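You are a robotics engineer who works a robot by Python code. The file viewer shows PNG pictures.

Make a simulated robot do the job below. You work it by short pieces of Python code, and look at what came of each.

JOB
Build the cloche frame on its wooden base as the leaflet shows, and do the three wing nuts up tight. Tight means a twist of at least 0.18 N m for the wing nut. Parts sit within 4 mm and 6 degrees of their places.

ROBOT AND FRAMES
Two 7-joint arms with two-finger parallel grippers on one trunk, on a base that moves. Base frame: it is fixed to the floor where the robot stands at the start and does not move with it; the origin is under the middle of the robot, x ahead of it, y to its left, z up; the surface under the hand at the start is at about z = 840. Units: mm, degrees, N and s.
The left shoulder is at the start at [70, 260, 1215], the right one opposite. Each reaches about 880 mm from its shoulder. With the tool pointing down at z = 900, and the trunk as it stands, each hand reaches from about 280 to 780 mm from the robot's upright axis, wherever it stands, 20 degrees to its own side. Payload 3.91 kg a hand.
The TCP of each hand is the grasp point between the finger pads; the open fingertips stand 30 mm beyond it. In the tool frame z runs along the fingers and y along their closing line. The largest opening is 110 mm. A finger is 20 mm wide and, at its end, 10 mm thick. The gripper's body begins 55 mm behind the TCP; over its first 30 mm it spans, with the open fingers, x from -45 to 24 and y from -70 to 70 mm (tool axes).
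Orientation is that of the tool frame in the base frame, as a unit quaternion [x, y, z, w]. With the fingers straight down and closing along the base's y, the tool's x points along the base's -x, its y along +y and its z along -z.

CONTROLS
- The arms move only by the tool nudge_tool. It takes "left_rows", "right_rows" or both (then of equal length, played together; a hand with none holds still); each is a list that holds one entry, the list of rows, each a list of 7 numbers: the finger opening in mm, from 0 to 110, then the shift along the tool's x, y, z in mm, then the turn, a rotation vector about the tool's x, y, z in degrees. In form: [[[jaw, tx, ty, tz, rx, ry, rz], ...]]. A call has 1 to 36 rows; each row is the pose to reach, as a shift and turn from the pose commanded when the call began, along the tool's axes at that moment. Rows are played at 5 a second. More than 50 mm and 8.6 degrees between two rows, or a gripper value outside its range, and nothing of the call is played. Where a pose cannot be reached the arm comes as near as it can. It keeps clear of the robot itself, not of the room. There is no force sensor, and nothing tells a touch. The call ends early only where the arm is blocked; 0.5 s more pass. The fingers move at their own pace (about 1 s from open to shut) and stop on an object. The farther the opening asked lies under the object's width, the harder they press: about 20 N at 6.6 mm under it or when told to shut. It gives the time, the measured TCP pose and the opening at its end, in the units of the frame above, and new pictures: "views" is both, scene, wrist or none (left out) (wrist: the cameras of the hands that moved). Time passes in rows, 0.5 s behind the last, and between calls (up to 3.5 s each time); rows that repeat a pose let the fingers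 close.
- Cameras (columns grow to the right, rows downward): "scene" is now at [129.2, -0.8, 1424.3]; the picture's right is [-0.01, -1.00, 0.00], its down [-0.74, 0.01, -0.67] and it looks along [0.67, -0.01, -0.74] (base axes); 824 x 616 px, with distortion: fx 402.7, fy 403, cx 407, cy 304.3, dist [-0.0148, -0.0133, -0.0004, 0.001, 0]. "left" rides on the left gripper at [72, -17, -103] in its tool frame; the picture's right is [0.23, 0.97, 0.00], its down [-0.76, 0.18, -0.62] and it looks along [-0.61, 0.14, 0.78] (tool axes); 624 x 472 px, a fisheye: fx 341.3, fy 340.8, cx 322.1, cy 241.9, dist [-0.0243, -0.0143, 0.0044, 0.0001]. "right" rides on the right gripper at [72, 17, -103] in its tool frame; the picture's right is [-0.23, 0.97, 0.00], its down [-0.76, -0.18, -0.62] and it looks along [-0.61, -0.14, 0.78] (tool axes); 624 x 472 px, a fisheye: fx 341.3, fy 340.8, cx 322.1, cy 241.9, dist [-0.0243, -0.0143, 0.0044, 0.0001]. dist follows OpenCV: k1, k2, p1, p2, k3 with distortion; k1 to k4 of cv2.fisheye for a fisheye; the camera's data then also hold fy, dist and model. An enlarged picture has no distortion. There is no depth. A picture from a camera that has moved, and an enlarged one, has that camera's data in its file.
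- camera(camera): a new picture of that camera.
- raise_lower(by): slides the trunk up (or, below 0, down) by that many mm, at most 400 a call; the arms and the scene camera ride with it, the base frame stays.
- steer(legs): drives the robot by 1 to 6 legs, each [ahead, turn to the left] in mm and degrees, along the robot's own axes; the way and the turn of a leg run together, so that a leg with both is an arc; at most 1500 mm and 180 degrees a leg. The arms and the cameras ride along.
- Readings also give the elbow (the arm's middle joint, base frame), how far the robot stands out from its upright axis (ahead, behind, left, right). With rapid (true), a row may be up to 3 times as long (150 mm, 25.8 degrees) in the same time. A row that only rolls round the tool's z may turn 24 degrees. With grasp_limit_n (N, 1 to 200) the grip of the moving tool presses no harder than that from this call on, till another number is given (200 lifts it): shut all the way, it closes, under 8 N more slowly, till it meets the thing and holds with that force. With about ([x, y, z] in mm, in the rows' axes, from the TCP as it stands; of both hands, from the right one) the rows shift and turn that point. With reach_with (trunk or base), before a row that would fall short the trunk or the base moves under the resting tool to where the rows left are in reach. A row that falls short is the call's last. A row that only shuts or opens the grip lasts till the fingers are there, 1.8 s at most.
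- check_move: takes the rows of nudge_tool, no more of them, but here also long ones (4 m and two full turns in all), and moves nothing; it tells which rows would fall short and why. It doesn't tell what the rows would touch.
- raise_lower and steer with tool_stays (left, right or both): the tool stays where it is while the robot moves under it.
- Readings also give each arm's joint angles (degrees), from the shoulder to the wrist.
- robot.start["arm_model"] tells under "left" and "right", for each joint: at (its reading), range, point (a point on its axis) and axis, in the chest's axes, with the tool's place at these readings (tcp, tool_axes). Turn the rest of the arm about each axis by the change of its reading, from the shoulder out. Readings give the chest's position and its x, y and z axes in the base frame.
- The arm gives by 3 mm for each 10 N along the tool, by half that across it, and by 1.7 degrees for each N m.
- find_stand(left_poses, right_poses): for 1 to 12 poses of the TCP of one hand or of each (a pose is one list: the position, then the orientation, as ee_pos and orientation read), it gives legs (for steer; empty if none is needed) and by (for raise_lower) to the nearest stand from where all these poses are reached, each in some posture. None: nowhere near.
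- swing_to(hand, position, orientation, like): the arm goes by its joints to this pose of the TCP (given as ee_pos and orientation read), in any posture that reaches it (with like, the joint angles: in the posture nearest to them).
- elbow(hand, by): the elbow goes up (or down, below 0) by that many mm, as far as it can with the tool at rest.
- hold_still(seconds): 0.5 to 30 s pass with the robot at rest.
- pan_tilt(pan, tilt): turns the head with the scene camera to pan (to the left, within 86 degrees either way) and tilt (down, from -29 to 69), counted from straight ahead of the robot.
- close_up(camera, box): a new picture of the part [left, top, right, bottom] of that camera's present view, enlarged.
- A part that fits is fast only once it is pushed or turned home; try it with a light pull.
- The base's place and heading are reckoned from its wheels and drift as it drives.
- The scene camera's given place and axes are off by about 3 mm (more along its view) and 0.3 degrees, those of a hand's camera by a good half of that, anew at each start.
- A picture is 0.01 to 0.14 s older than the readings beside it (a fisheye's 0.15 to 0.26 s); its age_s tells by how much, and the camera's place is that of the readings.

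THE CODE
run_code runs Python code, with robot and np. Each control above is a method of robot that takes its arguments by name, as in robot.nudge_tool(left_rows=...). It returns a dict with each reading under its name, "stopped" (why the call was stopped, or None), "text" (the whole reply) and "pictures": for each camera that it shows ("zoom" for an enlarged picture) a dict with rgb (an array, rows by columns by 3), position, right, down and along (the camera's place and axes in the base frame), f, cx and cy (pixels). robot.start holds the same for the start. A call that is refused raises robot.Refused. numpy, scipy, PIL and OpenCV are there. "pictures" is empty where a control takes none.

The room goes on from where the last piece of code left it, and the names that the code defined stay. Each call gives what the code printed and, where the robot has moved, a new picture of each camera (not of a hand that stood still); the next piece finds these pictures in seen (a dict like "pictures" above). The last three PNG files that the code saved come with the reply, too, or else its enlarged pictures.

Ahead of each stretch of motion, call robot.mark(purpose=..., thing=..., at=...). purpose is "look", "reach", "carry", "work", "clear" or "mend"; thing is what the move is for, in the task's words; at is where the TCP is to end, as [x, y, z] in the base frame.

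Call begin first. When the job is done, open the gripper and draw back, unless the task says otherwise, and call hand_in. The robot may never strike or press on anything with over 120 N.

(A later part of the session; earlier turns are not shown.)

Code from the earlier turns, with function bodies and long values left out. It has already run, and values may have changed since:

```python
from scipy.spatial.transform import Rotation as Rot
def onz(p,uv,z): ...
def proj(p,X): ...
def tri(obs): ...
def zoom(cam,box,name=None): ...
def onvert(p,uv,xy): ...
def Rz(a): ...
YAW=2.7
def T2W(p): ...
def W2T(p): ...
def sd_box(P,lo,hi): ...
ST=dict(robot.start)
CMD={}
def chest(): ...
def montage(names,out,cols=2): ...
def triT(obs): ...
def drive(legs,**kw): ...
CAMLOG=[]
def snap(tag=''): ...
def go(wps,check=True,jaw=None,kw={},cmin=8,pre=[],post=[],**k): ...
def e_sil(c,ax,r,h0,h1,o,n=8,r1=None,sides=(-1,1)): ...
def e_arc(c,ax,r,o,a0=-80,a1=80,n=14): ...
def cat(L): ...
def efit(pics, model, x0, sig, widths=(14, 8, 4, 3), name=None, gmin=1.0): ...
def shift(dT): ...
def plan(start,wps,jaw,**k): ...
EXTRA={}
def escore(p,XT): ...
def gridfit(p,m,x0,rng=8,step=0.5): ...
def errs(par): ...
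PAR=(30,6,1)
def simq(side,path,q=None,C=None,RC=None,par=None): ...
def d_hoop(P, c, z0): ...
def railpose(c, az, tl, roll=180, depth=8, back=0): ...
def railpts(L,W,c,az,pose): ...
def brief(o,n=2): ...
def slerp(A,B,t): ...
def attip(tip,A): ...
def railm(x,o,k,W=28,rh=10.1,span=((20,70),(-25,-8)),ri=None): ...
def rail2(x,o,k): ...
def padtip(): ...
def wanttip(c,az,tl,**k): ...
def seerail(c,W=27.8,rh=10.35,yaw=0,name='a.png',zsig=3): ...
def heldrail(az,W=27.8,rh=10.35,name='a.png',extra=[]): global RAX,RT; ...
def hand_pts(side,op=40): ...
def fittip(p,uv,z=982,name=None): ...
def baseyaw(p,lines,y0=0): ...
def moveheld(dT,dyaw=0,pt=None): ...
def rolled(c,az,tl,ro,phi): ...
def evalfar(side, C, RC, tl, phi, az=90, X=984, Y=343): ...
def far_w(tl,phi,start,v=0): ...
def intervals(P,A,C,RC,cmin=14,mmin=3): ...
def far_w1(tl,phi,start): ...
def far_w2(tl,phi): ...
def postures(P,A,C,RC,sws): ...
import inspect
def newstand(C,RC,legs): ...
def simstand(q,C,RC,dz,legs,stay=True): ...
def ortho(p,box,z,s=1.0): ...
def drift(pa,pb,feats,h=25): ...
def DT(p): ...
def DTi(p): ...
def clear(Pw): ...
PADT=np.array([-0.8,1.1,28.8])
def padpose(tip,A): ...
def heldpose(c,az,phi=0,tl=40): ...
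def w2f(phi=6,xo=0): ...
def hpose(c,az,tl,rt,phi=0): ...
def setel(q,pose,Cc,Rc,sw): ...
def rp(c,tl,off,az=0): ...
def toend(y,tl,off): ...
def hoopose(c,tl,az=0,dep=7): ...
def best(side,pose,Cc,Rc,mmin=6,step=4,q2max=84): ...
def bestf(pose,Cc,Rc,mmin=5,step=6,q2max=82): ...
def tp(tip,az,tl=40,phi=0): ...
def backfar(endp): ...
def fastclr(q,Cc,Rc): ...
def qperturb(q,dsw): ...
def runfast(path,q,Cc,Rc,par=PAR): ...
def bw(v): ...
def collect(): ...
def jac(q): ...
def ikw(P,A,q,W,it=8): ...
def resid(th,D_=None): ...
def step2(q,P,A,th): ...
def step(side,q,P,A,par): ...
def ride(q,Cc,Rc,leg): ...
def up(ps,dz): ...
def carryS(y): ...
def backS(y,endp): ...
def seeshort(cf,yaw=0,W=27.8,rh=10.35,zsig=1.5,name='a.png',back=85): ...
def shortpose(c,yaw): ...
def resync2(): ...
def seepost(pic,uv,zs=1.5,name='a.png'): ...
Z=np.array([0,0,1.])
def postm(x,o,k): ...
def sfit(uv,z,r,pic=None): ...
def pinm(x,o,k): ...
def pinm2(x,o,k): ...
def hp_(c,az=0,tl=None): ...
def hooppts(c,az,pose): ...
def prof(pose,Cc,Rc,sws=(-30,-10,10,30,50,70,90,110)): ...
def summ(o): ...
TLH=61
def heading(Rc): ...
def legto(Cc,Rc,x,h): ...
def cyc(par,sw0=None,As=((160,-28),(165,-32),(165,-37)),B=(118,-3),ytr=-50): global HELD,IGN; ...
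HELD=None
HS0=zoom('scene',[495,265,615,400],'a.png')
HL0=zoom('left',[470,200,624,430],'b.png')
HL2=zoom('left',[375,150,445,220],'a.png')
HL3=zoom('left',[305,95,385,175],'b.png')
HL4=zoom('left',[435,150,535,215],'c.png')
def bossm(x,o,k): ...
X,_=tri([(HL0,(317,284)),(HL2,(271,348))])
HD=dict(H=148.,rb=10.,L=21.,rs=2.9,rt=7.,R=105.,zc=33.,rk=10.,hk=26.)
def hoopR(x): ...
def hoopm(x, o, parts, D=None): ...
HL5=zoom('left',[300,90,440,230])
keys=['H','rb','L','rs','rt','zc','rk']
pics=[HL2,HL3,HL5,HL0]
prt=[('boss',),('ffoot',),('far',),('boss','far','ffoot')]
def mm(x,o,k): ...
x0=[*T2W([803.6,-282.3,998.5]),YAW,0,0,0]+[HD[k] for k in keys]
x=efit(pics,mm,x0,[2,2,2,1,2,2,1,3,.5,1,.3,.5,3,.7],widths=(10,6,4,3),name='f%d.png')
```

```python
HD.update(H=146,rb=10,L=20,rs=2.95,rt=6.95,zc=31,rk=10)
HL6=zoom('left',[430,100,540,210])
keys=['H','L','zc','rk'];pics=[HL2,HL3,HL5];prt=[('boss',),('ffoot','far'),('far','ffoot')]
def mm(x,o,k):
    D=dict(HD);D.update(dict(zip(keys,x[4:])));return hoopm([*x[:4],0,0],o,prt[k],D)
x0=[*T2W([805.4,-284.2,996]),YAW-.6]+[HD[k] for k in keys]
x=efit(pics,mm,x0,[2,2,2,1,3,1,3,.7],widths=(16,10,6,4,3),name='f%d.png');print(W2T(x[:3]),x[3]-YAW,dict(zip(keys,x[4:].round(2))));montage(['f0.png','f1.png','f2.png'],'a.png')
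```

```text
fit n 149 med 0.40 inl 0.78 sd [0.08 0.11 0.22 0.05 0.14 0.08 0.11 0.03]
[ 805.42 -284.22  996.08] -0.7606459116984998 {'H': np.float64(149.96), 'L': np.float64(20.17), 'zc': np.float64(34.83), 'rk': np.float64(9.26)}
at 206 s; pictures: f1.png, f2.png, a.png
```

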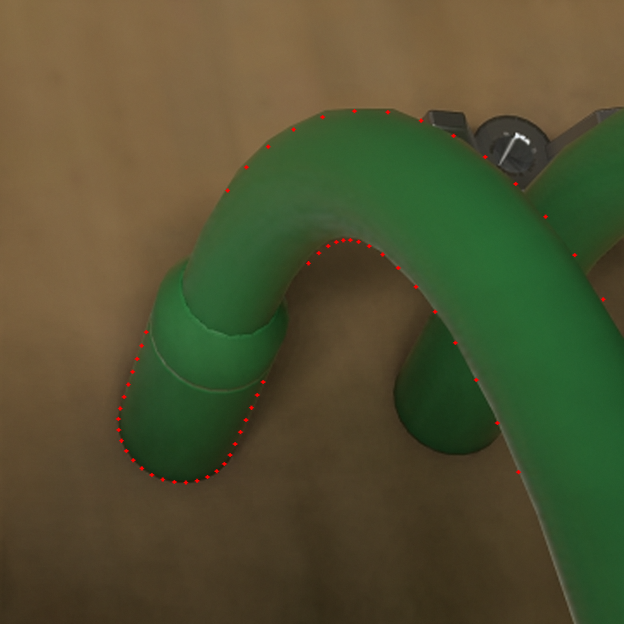

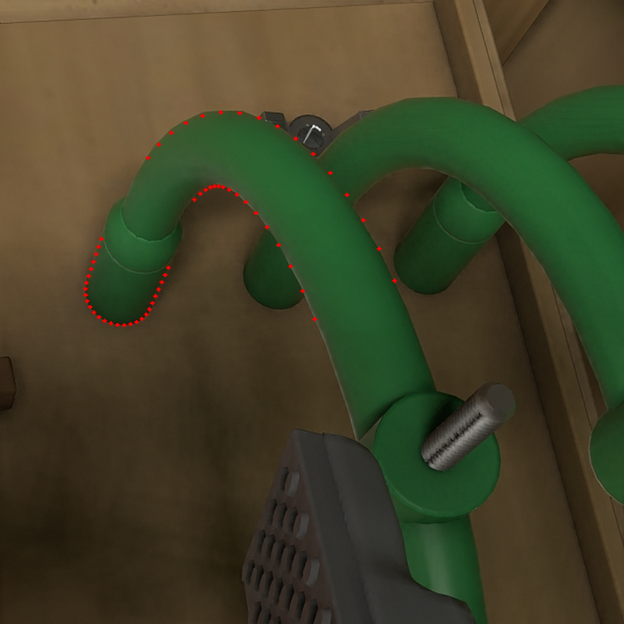

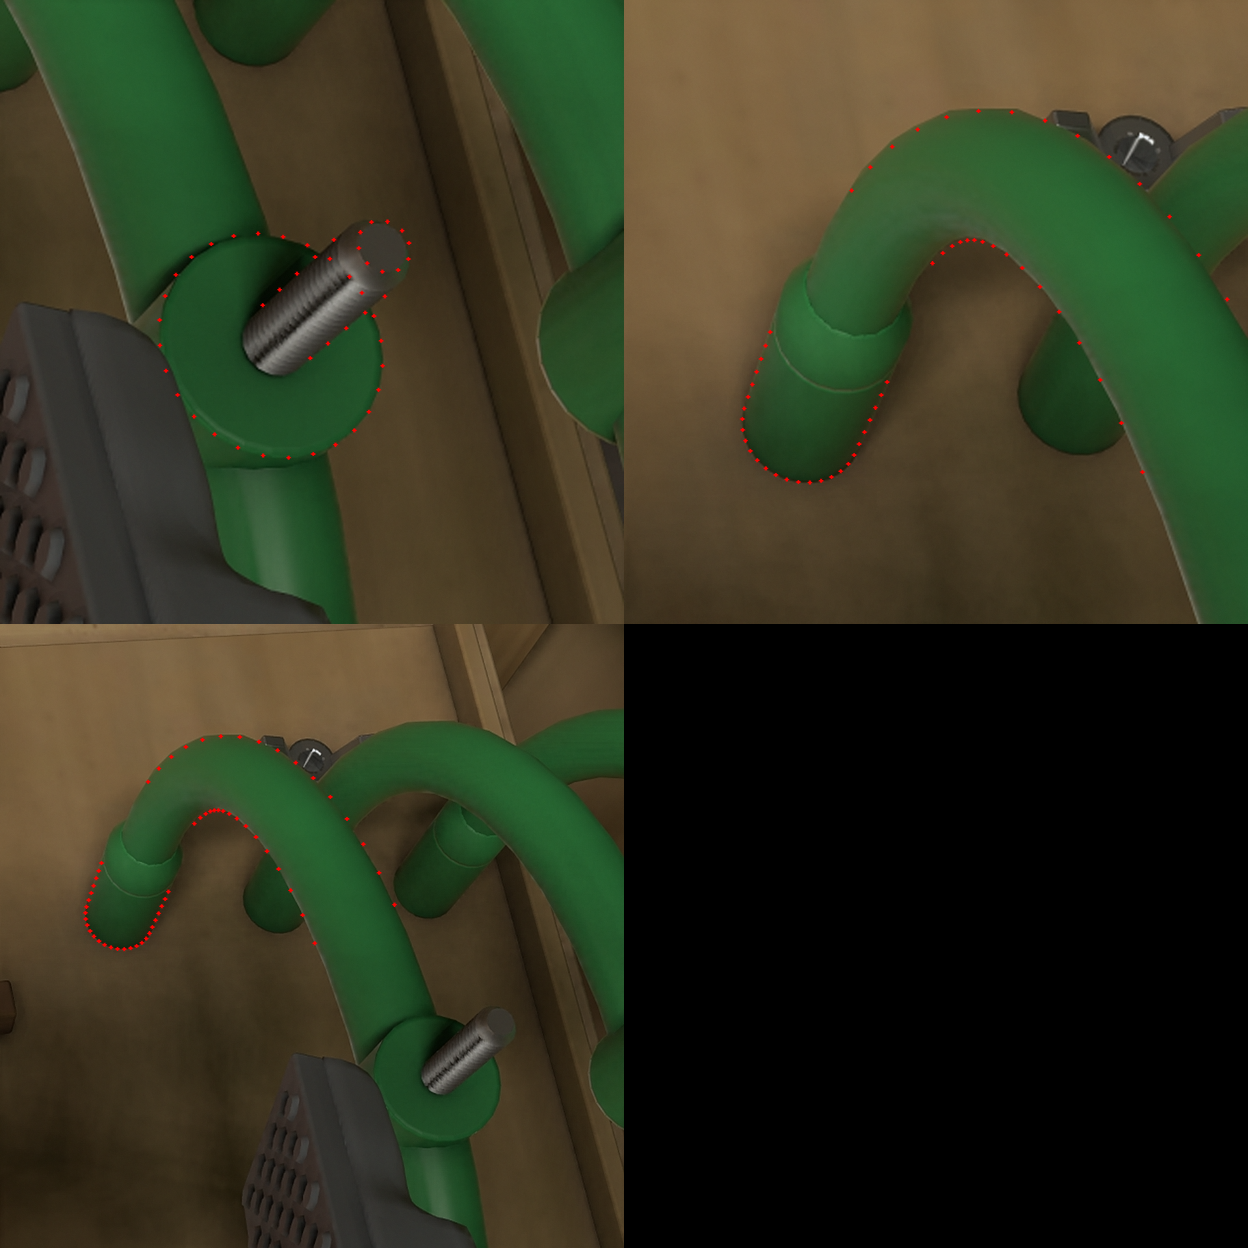

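```python
HD.update(H=149.5,L=20,zc=34.5,rk=9.25)
HOOPS=[(805.3,-284.2),(805.3,-329.5),(805.3,-374.7)]
def sethoops(lst):
    EXTRA.clear()
    for k,(c_,z0) in lst.items():EXTRA[k]=(lambda P,c_=c_,z0=z0:d_hoop(P,c_,z0))
DR=dict(a=0.2,c=np.array([880,343,0.]),d=np.array([-2,1.0,0]))
sethoops({'hoop%d'%k:(DTi([*c_,0])[:2],848.5) for k,c_ in enumerate(HOOPS)})
def hp_(c,az=0,tl=None):return hoopose(c,tl or TLH,az,8)
pk=hp_([805.3,-284.2,986],-0.3);IGN=set()
w=[(*up(pk,52),32),(*up(pk,6),32,.7),(*pk,32,.15)]
for par in(PAR,'th'):o=simq('left',plan(CMD['left'],w,32,v=22,blend=12),par=par);brief(o,1)
r=go(w,v=22,blend=12,jaw=32,cmin=2)
p=snap('astride hoop0')
def seehoop(x0,sig=(2,2,1.5,1,.01,.01),name='a.png',parts=('far','ffoot'),widths=(14,8,4,3)):
    p=CAMLOG[-1][-1];c=np.array(x0[:3]);R=hoopR(x0);u=proj(p,c+[0,0,8]);uf=proj(p,c+R@[105,0,-135]);ua=proj(p,c+R@[85,0,-50]);lo=min(uf[1],ua[1])-25;hi=u[1]-10;m_=(uf[0]+u[0])/2;h_=(hi-lo)/2
    za=zoom('left',[u[0]-48,u[1]-48,u[0]+48,u[1]+48]);zb=zoom('left',[m_-h_,lo,m_+h_,hi]);prt=[('boss',),parts]
    x=efit([za,zb],lambda x,o,k:hoopm(x,o,prt[k]),x0,sig,widths=widths,name='f%d.png');montage(['f0.png','f1.png'],name)
    print('boss top',W2T(x[:3]),'yaw %.2f roll %.2f pitch %.2f'%(x[3]-YAW,x[4],x[5]));return x
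xh=seehoop([*T2W([805.3,-284.2,996.5]),YAW-.3,0,0]);P,A=CAMLOG[-1][1:3];print('boss centre - pad point',W2T(xh[:3]-[0,0,10]-(P+A@(PADT-[0,0,8]))))
```

```text
31fing/hoop0 20fing/hoop0 7fing/hoop0 7fing/hoop0 12fing/hoop0 9fing/hoop0 4fing/hoop0 4fing/hoop0 4fing/hoop0 4fing/hoop0 4fing/hoop0
    end [ 65.  -3. -96.  53. -51. -78. -21.] sw11 maxerr 0.0 min margin 13 min (4.2, 'fing', 'hoop0')
    31fing/hoop0 20fing/hoop0 7fing/hoop0 7fing/hoop0 12fing/hoop0 9fing/hoop0 4fing/hoop0 4fing/hoop0 4fing/hoop0 4fing/hoop0 4fing/hoop0
    end [ 65.  -4. -98.  52. -53. -76. -18.] sw13 maxerr 0.0 min margin 11 min (4.2, 'fing', 'hoop0')
11 rows; sim end [ 65.  -3. -96.  53. -51. -78. -21.] sw11 min (4.2, 'fing', 'hoop0') every row is in reach
t 208.8 left tipT [ 814.07 -281.64  983.79] err [0.31 1.48 1.52] [0.04, -0.08, 0.02] open 32.2 q [65.4, -4.1, -98.0, 51.9, -53.9, -75.8, -17.6] sw 14 clr (2.8, 'fing', 'hoop0') cz 1407.5 stopped None
cam-cmd [0.08 1.52 1.53] [ 0.   -0.11 -0.01] cam-meas [-0.23  0.03  0.01] [-0.04 -0.02 -0.03]
  fit n 48 med 0.57 inl 0.67 sd [0.11 0.03 0.14 0.02 0.01 0.01]
boss top [ 803.21 -284.04  999.65] yaw -0.67 roll -0.00 pitch 0.00
boss centre - pad point [-2.19 -1.35  2.09]
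at 209 s; pictures: scene, left, f0.png, f1.png, a.png
```

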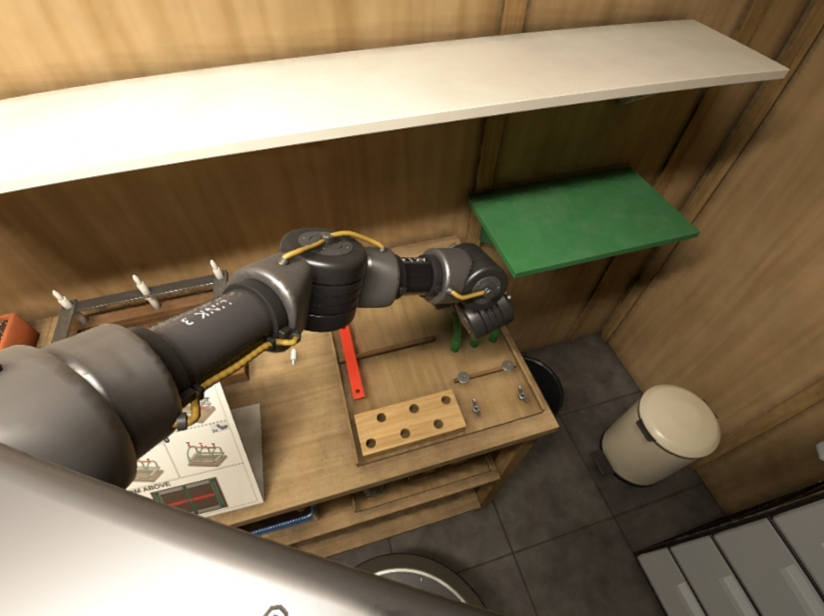

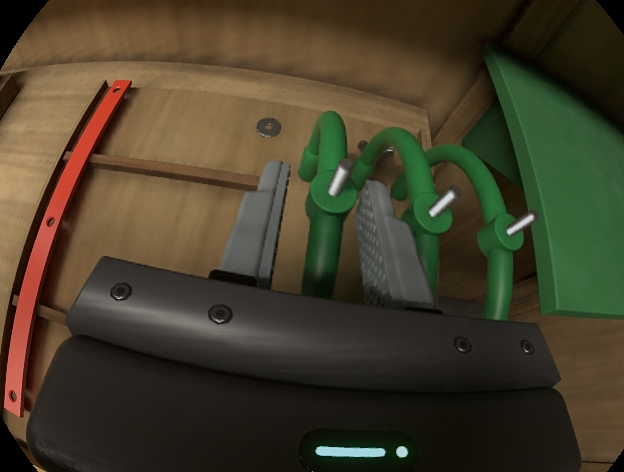

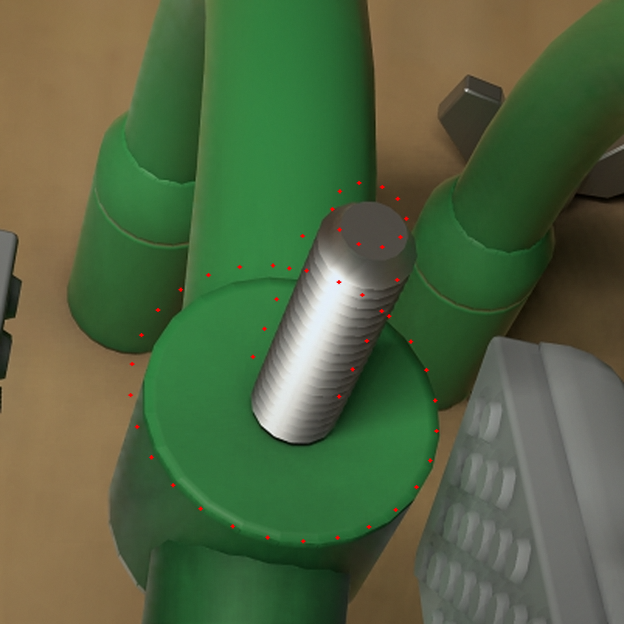

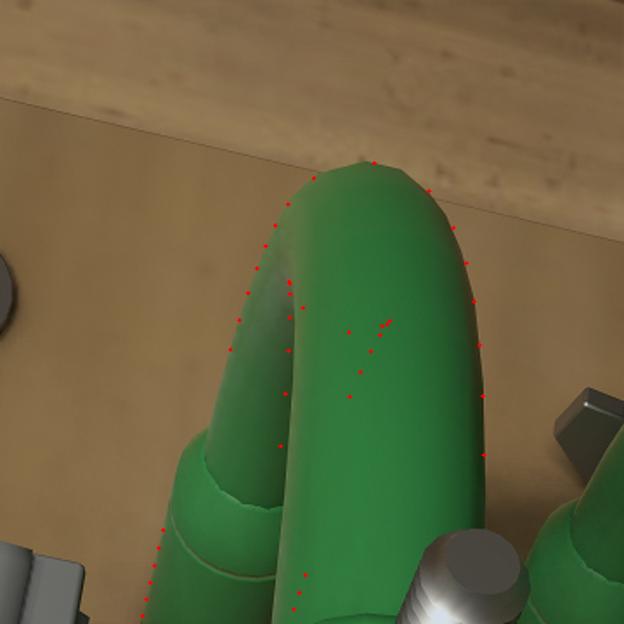

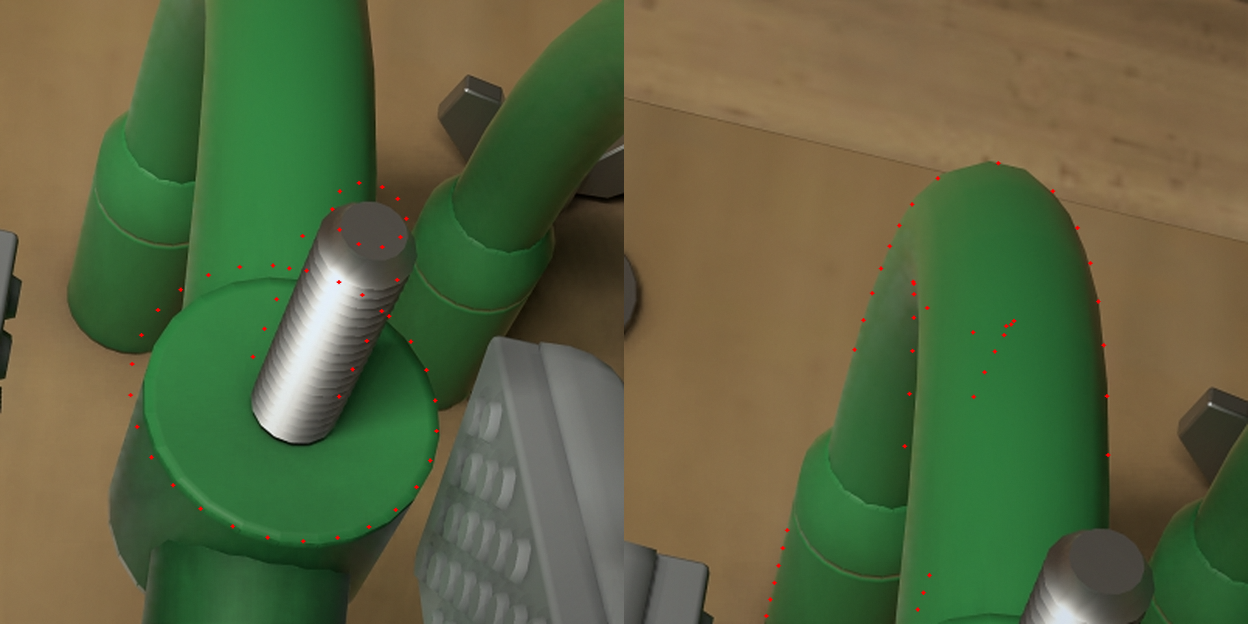

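```python
def hoopsdf(X,x):
    L=(X-np.array(x[:3]))@hoopR(x);z=L[:,2]+HD['H']-HD['zc'];ax=np.abs(L[:,0]);rr=np.hypot(L[:,0],L[:,1])
    tube=np.hypot(np.where(z>0,np.hypot(ax,z)-105,np.hypot(ax-105,np.maximum(-z-20,0))),L[:,1])-HD['rt']
    boss=np.maximum(rr-10,np.abs(L[:,2]+10)-10);stud=np.maximum(rr-3,np.abs(L[:,2]-10)-10);sock=np.maximum(np.hypot(ax-105,L[:,1])-HD['rk'],np.abs(L[:,2]+HD['H']-14)-14)
    return np.minimum(np.minimum(tube,boss),np.minimum(stud,sock))
def handsdf(X,op):
    P,A=CAMLOG[-1][1:3];L=(X-P)@A;L[:,0]+=0.8;L[:,1]=np.abs(L[:,1]-1.1)
    return np.minimum(np.minimum(sd_box(L,[-10.5,op/2-1,-55],[10.5,op/2+10,29.5]),sd_box(L,[-11,op/2,-55],[11,op/2+17,5])),sd_box(L,[-20,-1,-105],[24,62,-54]))
def visible(X,o,sdfs,m=0.4):
    d=o-X;d/=np.linalg.norm(d,axis=1)[:,None];ts=np.r_[np.arange(3,60,1.5),np.arange(60,260,2.5)];Q=(X[:,None]+d[:,None]*ts[None,:,None]).reshape(-1,3)
    return np.all([f(Q).reshape(len(X),-1).min(1)>-m for f in sdfs],0)
def seehoop(x0,sig=(2,2,1.5,1,.01,.01),name='a.png',coarse=True):
    p=CAMLOG[-1][-1];c=np.array(x0[:3]);R=hoopR(x0);u=proj(p,c+[0,0,8]);U=proj(p,np.array([c+R@[105,0,-160],c+R@[105,0,-100],c+R@[85,0,-50],c+R@[40,0,-15]]));lo=U.min(0)-22;hi=U.max(0)+22;m_=(lo+hi)/2;h_=(hi-lo).max()/2
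    za=zoom('left',[u[0]-48,u[1]-48,u[0]+48,u[1]+48]);zb=zoom('left',[m_[0]-h_,m_[1]-h_,m_[0]+h_,m_[1]+h_]);prt=[('boss',),('far','ffoot')];x=np.array(x0,float);o=np.array(p['position'])
    if coarse:x=gridfit(za,lambda x,o,k:hoopm(x,o,prt[0]),x,5,.2)
    for wd in((10,6,4),(4,3)):
        ms=[visible(hoopm(x,o,pp)[0],o,[lambda Q:hoopsdf(Q,x),lambda Q:handsdf(Q,ST['left_opening'])]) for pp in prt]
        x=efit([za,zb],lambda x,o,k:tuple(v[ms[k]] for v in hoopm(x,o,prt[k])),x,sig,widths=wd,name='f%d.png')
    montage(['f0.png','f1.png'],name);R=hoopR(x)
    print('boss top',W2T(x[:3]),'yaw %.2f roll %.2f pitch %.2f'%(x[3]-YAW,x[4],x[5]),'feet',W2T(x[:3]+R@[105,0,-HD['H']]),W2T(x[:3]+R@[-105,0,-HD['H']]));return x
HD['rb']=9.9
xh=seehoop([*T2W([805.3,-284.2,997.5]),YAW-.3,0,0]);P,A=CAMLOG[-1][1:3];print('boss centre - pad point',W2T(xh[:3]-[0,0,10]-(P+A@(PADT-[0,0,8]))))
```

```text
fit n 77 med 0.47 inl 0.71 sd [0.07 0.02 0.12 0.03 0.01 0.01]
  fit n 79 med 0.49 inl 0.81 sd [0.07 0.02 0.11 0.03 0.01 0.01]
boss top [ 804.88 -285.17  996.39] yaw -0.19 roll 0.00 pitch -0.01 feet [ 909.9  -285.5   846.91] [ 699.91 -284.82  846.88]
boss centre - pad point [-0.52 -2.48 -1.17]
at 209 s; pictures: f0.png, f1.png, a.png
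```

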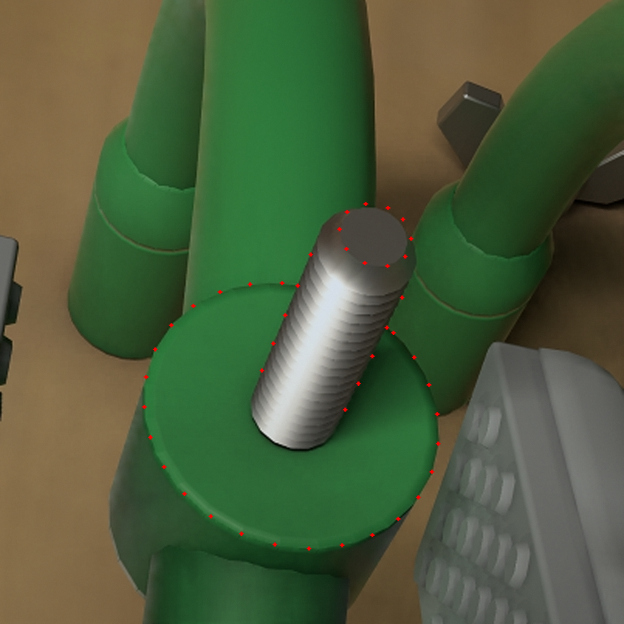

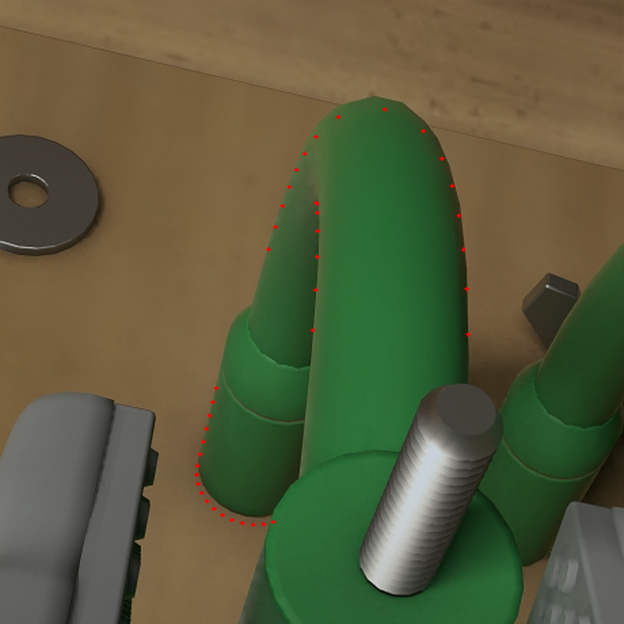

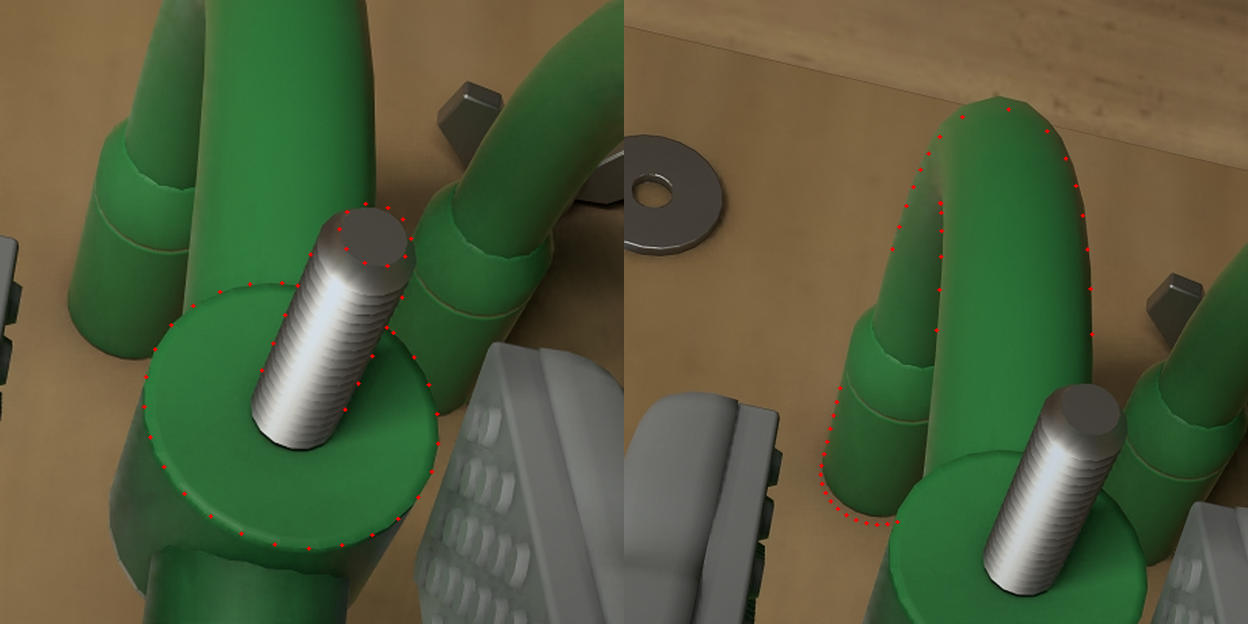

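```python
HD.update(H=148,zc=33.7)
r=go([(*shift([-0.5,-2.5,-1.2]),32)],v=7,cmin=0,post=[0])
p=snap('gripped hoop0');xh=seehoop(xh,sig=(2,2,1.5,1,.5,.3))
P,A=CAMLOG[-1][1:3];print('boss centre - pad point',W2T(xh[:3]-[0,0,10]-(P+A@(PADT-[0,0,8]))))
```

```text
3 rows; sim end [ 65.  -5. -98.  51. -52. -75. -19.] sw14 min (1.7, 'fing', 'hoop0') every row is in reach
t 210.0 left tipT [ 812.18 -285.68  981.99] err [-1.08 -0.13  0.92] [0.08, -0.08, 0.17] open 19.0 q [65.5, -4.8, -98.4, 50.8, -53.2, -75.4, -18.1] sw 14 clr (0.6, 'fing', 'hoop0') cz 1407.5 stopped None
cam-cmd [-0.48  0.86  1.9 ] [0.03 0.02 0.14] cam-meas [0.6  1.   0.98] [-0.05  0.1  -0.04]
  fit n 66 med 0.37 inl 0.83 sd [0.08 0.02 0.11 0.06 0.06 0.04]
  fit n 64 med 0.28 inl 0.88 sd [0.08 0.02 0.11 0.05 0.05 0.04]
boss top [ 804.39 -285.81  995.65] yaw 0.32 roll -0.06 pitch -0.39 feet [ 910.4  -285.38  848.37] [ 700.41 -286.56  846.93]
boss centre - pad point [ 0.07 -0.02 -1.04]
at 210 s; pictures: scene, left, f0.png, f1.png, a.png
```

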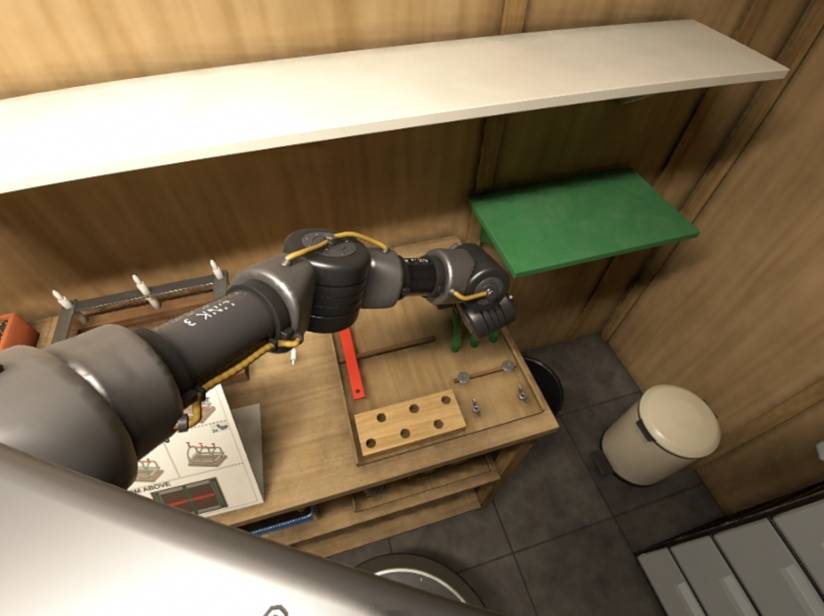

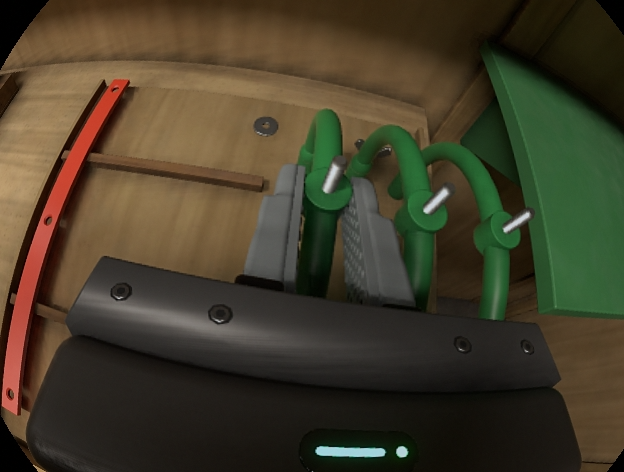

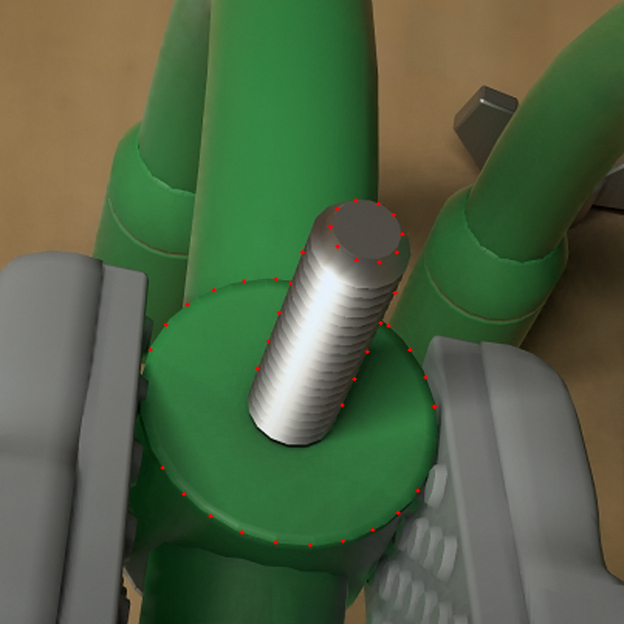

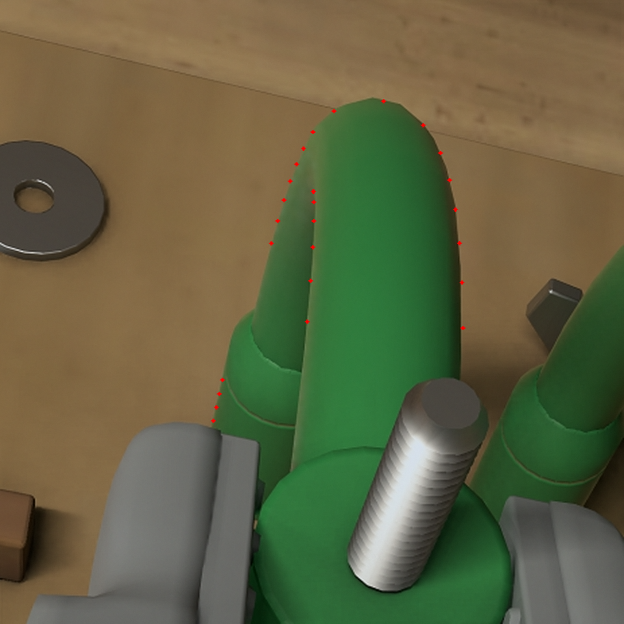

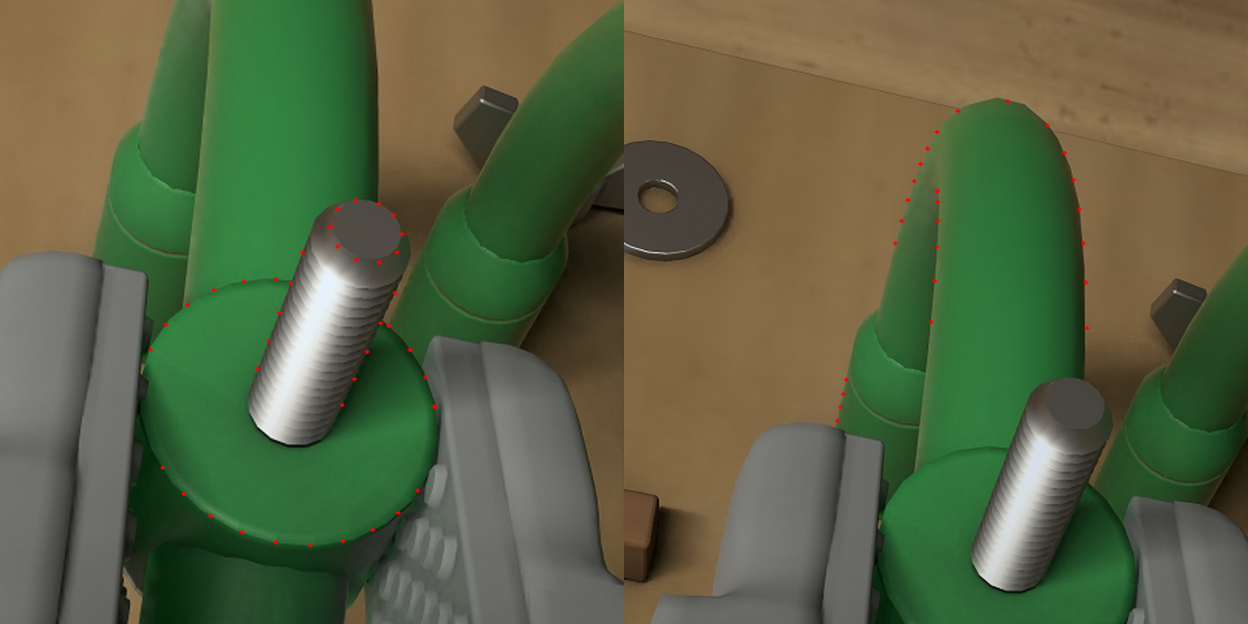

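```python
def takehoop(x):
    global HT,HR,HELD
    P,A=CAMLOG[-1][1:3];HT=A.T@(x[:3]-P);HR=A.T@hoopR([0,0,0,x[3],x[4],0]);HELD=hooppts(W2T(x[:3])-[0,0,10],x[3]-YAW,(P,A))
def hoopat(top,yaw):
    A=Rz(yaw+YAW)@HR.T;return T2W(top)-A@HT,A
def inhand():
    P,A=CAMLOG[-1][1:3];R=A@HR;yw=np.arctan2(R[1,0],R[0,0]);e=Rot.from_matrix(Rz(-np.degrees(yw))@R).as_euler('xyz',degrees=True);return np.array([*(P+A@HT),np.degrees(yw),e[0],e[1]])
takehoop(xh);del EXTRA['hoop0'];GRIPW=19
robot.mark(purpose='carry',thing='first hoop',at=hoopat([877,503,1104],0)[0].round().tolist())
w=[(*shift([0,1,25]),0,.6),(*hoopat([820,-265,1052],-5),0)]
r=go(w,v=25,cmin=4)
REFS=robot.camera(camera='scene')['pictures']['scene']
C,RC=chest();lg=legto(C,RC,118,-3);Cb,Rb,ps,m=ride(np.array(ST['left_joint angles']),C,RC,lg);print(lg,m,W2T(ps[0]))
assert m[0]>25
r=drive([[round(float(lg[0])),round(float(lg[1]),1)]]);resync2();p=snap('hoop0 after arc');x=seehoop(inhand(),sig=(1,1,1,1,.5,.3),coarse=False);print(W2T(inhand()[:3]),inhand()[3:]-[YAW,0,0])
```

```text
6 rows; sim end [ 68.   5. -90.  68. -63. -80. -18.] sw6 min (11.0, 'fing', 'hoop1') every row is in reach
t 211.6 left tipT [ 826.19 -264.39 1040.59] err [-2.27  0.3   1.26] [-0.22, -0.09, 0.05] open 19.0 q [68.4, 4.5, -89.9, 68.1, -66.1, -80.1, -14.9] sw 7 clr (41.1, 'held', 'hoop1') cz 1407.5 stopped None
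[np.float64(-44.12299367935434), np.float64(25.17696674457123)] (80.1, 'body', 'leaf') [ 807.83   48.63 1057.29]
t 213.8 left tipT [ 832.6    53.93 1040.8 ] err [-0.19  0.8   1.46] [-0.13, -0.19, 0.26] open 19.0 q [68.4, 4.6, -90.0, 68.0, -66.0, -80.1, -15.0] sw 7 clr (82.1, 'body', 'leaf') cz 1408.0 stopped None
t 213.8 right tipT [ 463.29 -518.44 1127.9 ] err [-2.81 -0.12  0.8 ] [0.11, -0.12, -0.01] open 110.1 q [128.0, 69.2, -137.6, 116.8, -74.2, 6.3, 133.1] sw 30 clr (282.1, 'w6', 'shelf') cz 1408.0 stopped None
None [118.3, 15.2, -3.5] [116.8, 14.8, 1408.0] [[0.9982, -0.0593, -0.0001], [0.0593, 0.9982, -0.0005], [0.0001, 0.0005, 1.0]]
resync by [-0.16  1.36  1.78]
cam-cmd [0.02 0.56 0.32] [0.   0.05 0.02] cam-meas [0.04 1.12 0.64] [0.   0.11 0.04]
  fit n 65 med 0.37 inl 0.88 sd [0.09 0.02 0.12 0.06 0.06 0.04]
  fit n 64 med 0.26 inl 0.92 sd [0.08 0.02 0.12 0.05 0.06 0.04]
boss top [ 825.11   51.26 1054.06] yaw 19.83 roll -0.06 pitch -0.48 feet [925.09  87.15 906.93] [727.55  15.9  905.19]
[ 825.09   51.23 1054.11] [19.99 -0.16 -0.03]
at 214 s; pictures: scene, right, left, f0.png, f1.png, a.png
```

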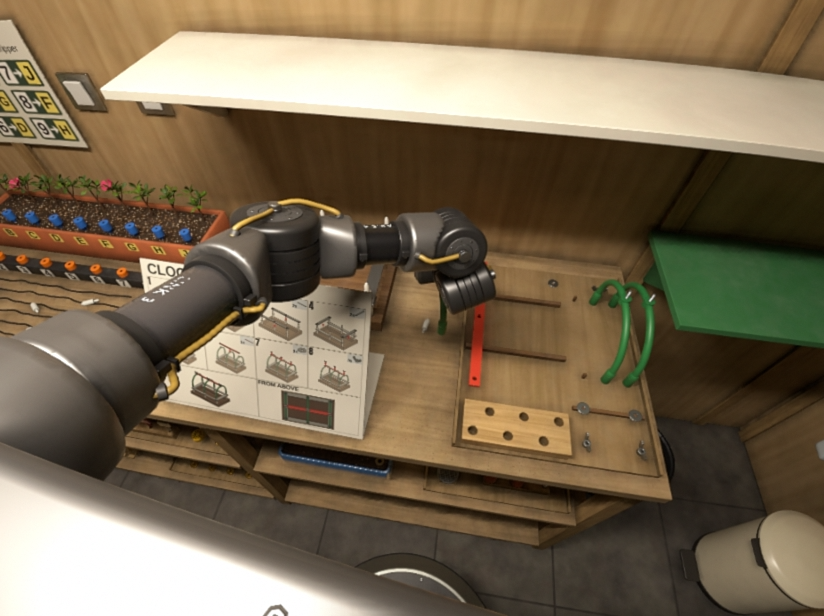

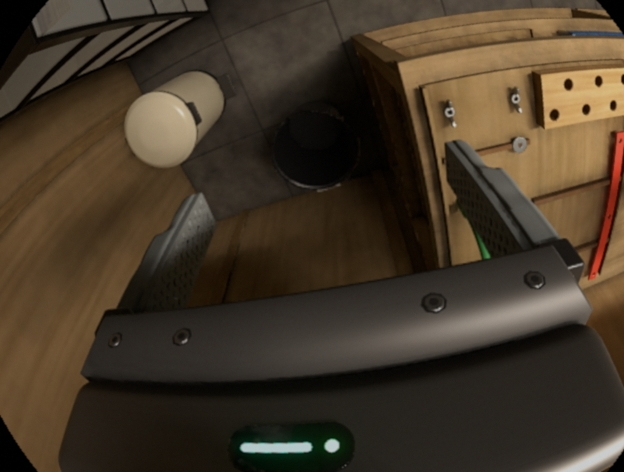

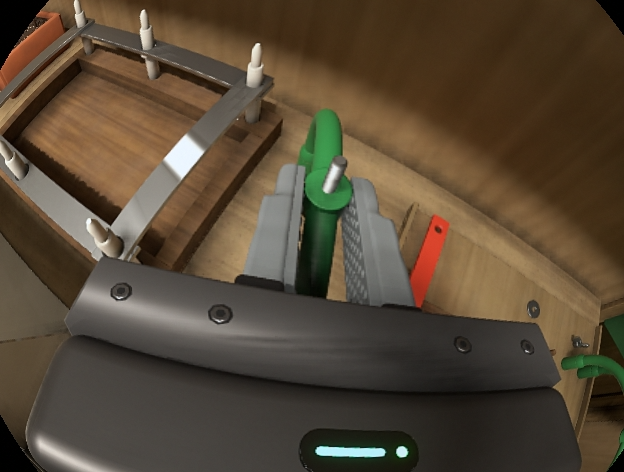

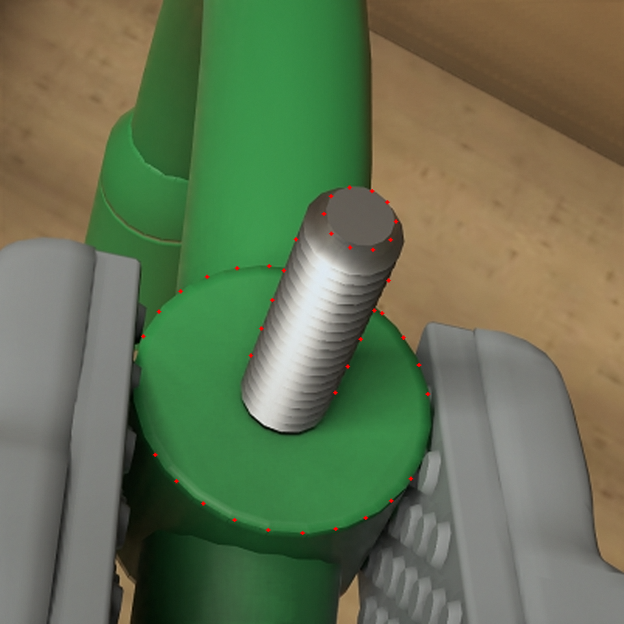

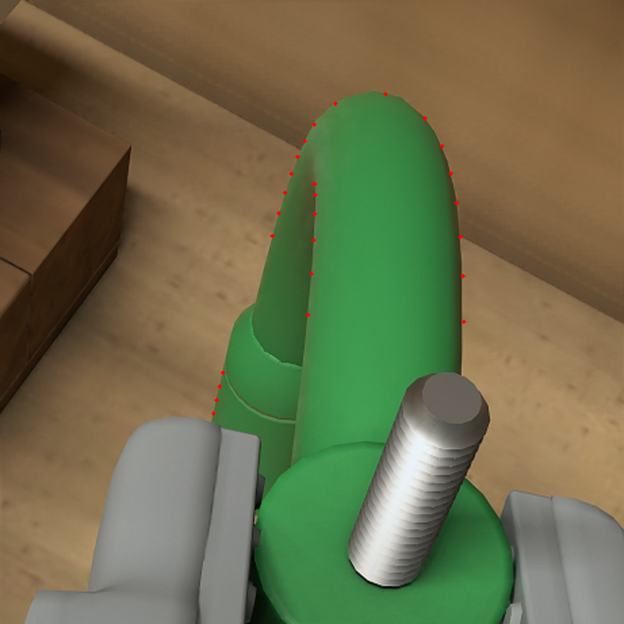

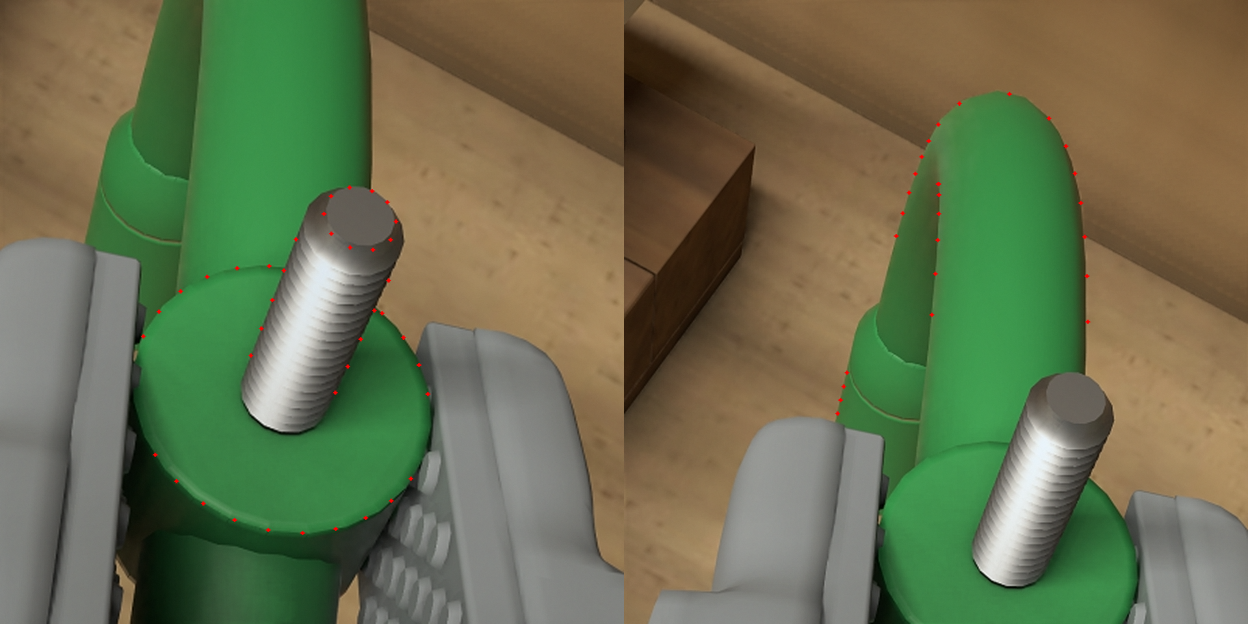

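```python
def findpost(nom,name='a.png',h=35,cam='left',zs=1.5,rng=7):
    p=CAMLOG[-1][-1] if cam=='left' else robot.camera(camera=cam)['pictures'][cam];u=proj(p,T2W(np.array(nom)-[0,0,20]));z_=zoom(cam,[max(0,u[0]-h),max(0,u[1]-h),u[0]+h,u[1]+h])
    x0=gridfit(z_,postm,T2W(nom),rng,.33);x=efit([z_],postm,x0,[3,3,zs],widths=(6,4,3),name=name);print('post',W2T(x));return W2T(x)
fr=findpost([980,184,981],'f0.png');nr=findpost([770,185,981],'f1.png',40);fm=findpost([981,344,981],'f2.png',30)
zs=zoom('scene',[330,260,470,365],'f3.png');montage(['f0.png','f1.png','f2.png','f3.png'],'a.png')
```

```text
fit n 46 med 0.25 inl 0.93 sd [0.42 0.27 0.37]
post [981.53 180.14 979.29]
  fit n 48 med 0.23 inl 0.96 sd [0.03 0.24 0.35]
post [771.09 182.13 979.77]
  fit n 45 med 0.23 inl 0.98 sd [0.4  0.55 0.36]
post [983.03 339.92 978.84]
at 214 s; pictures: f2.png, f3.png, a.png
```

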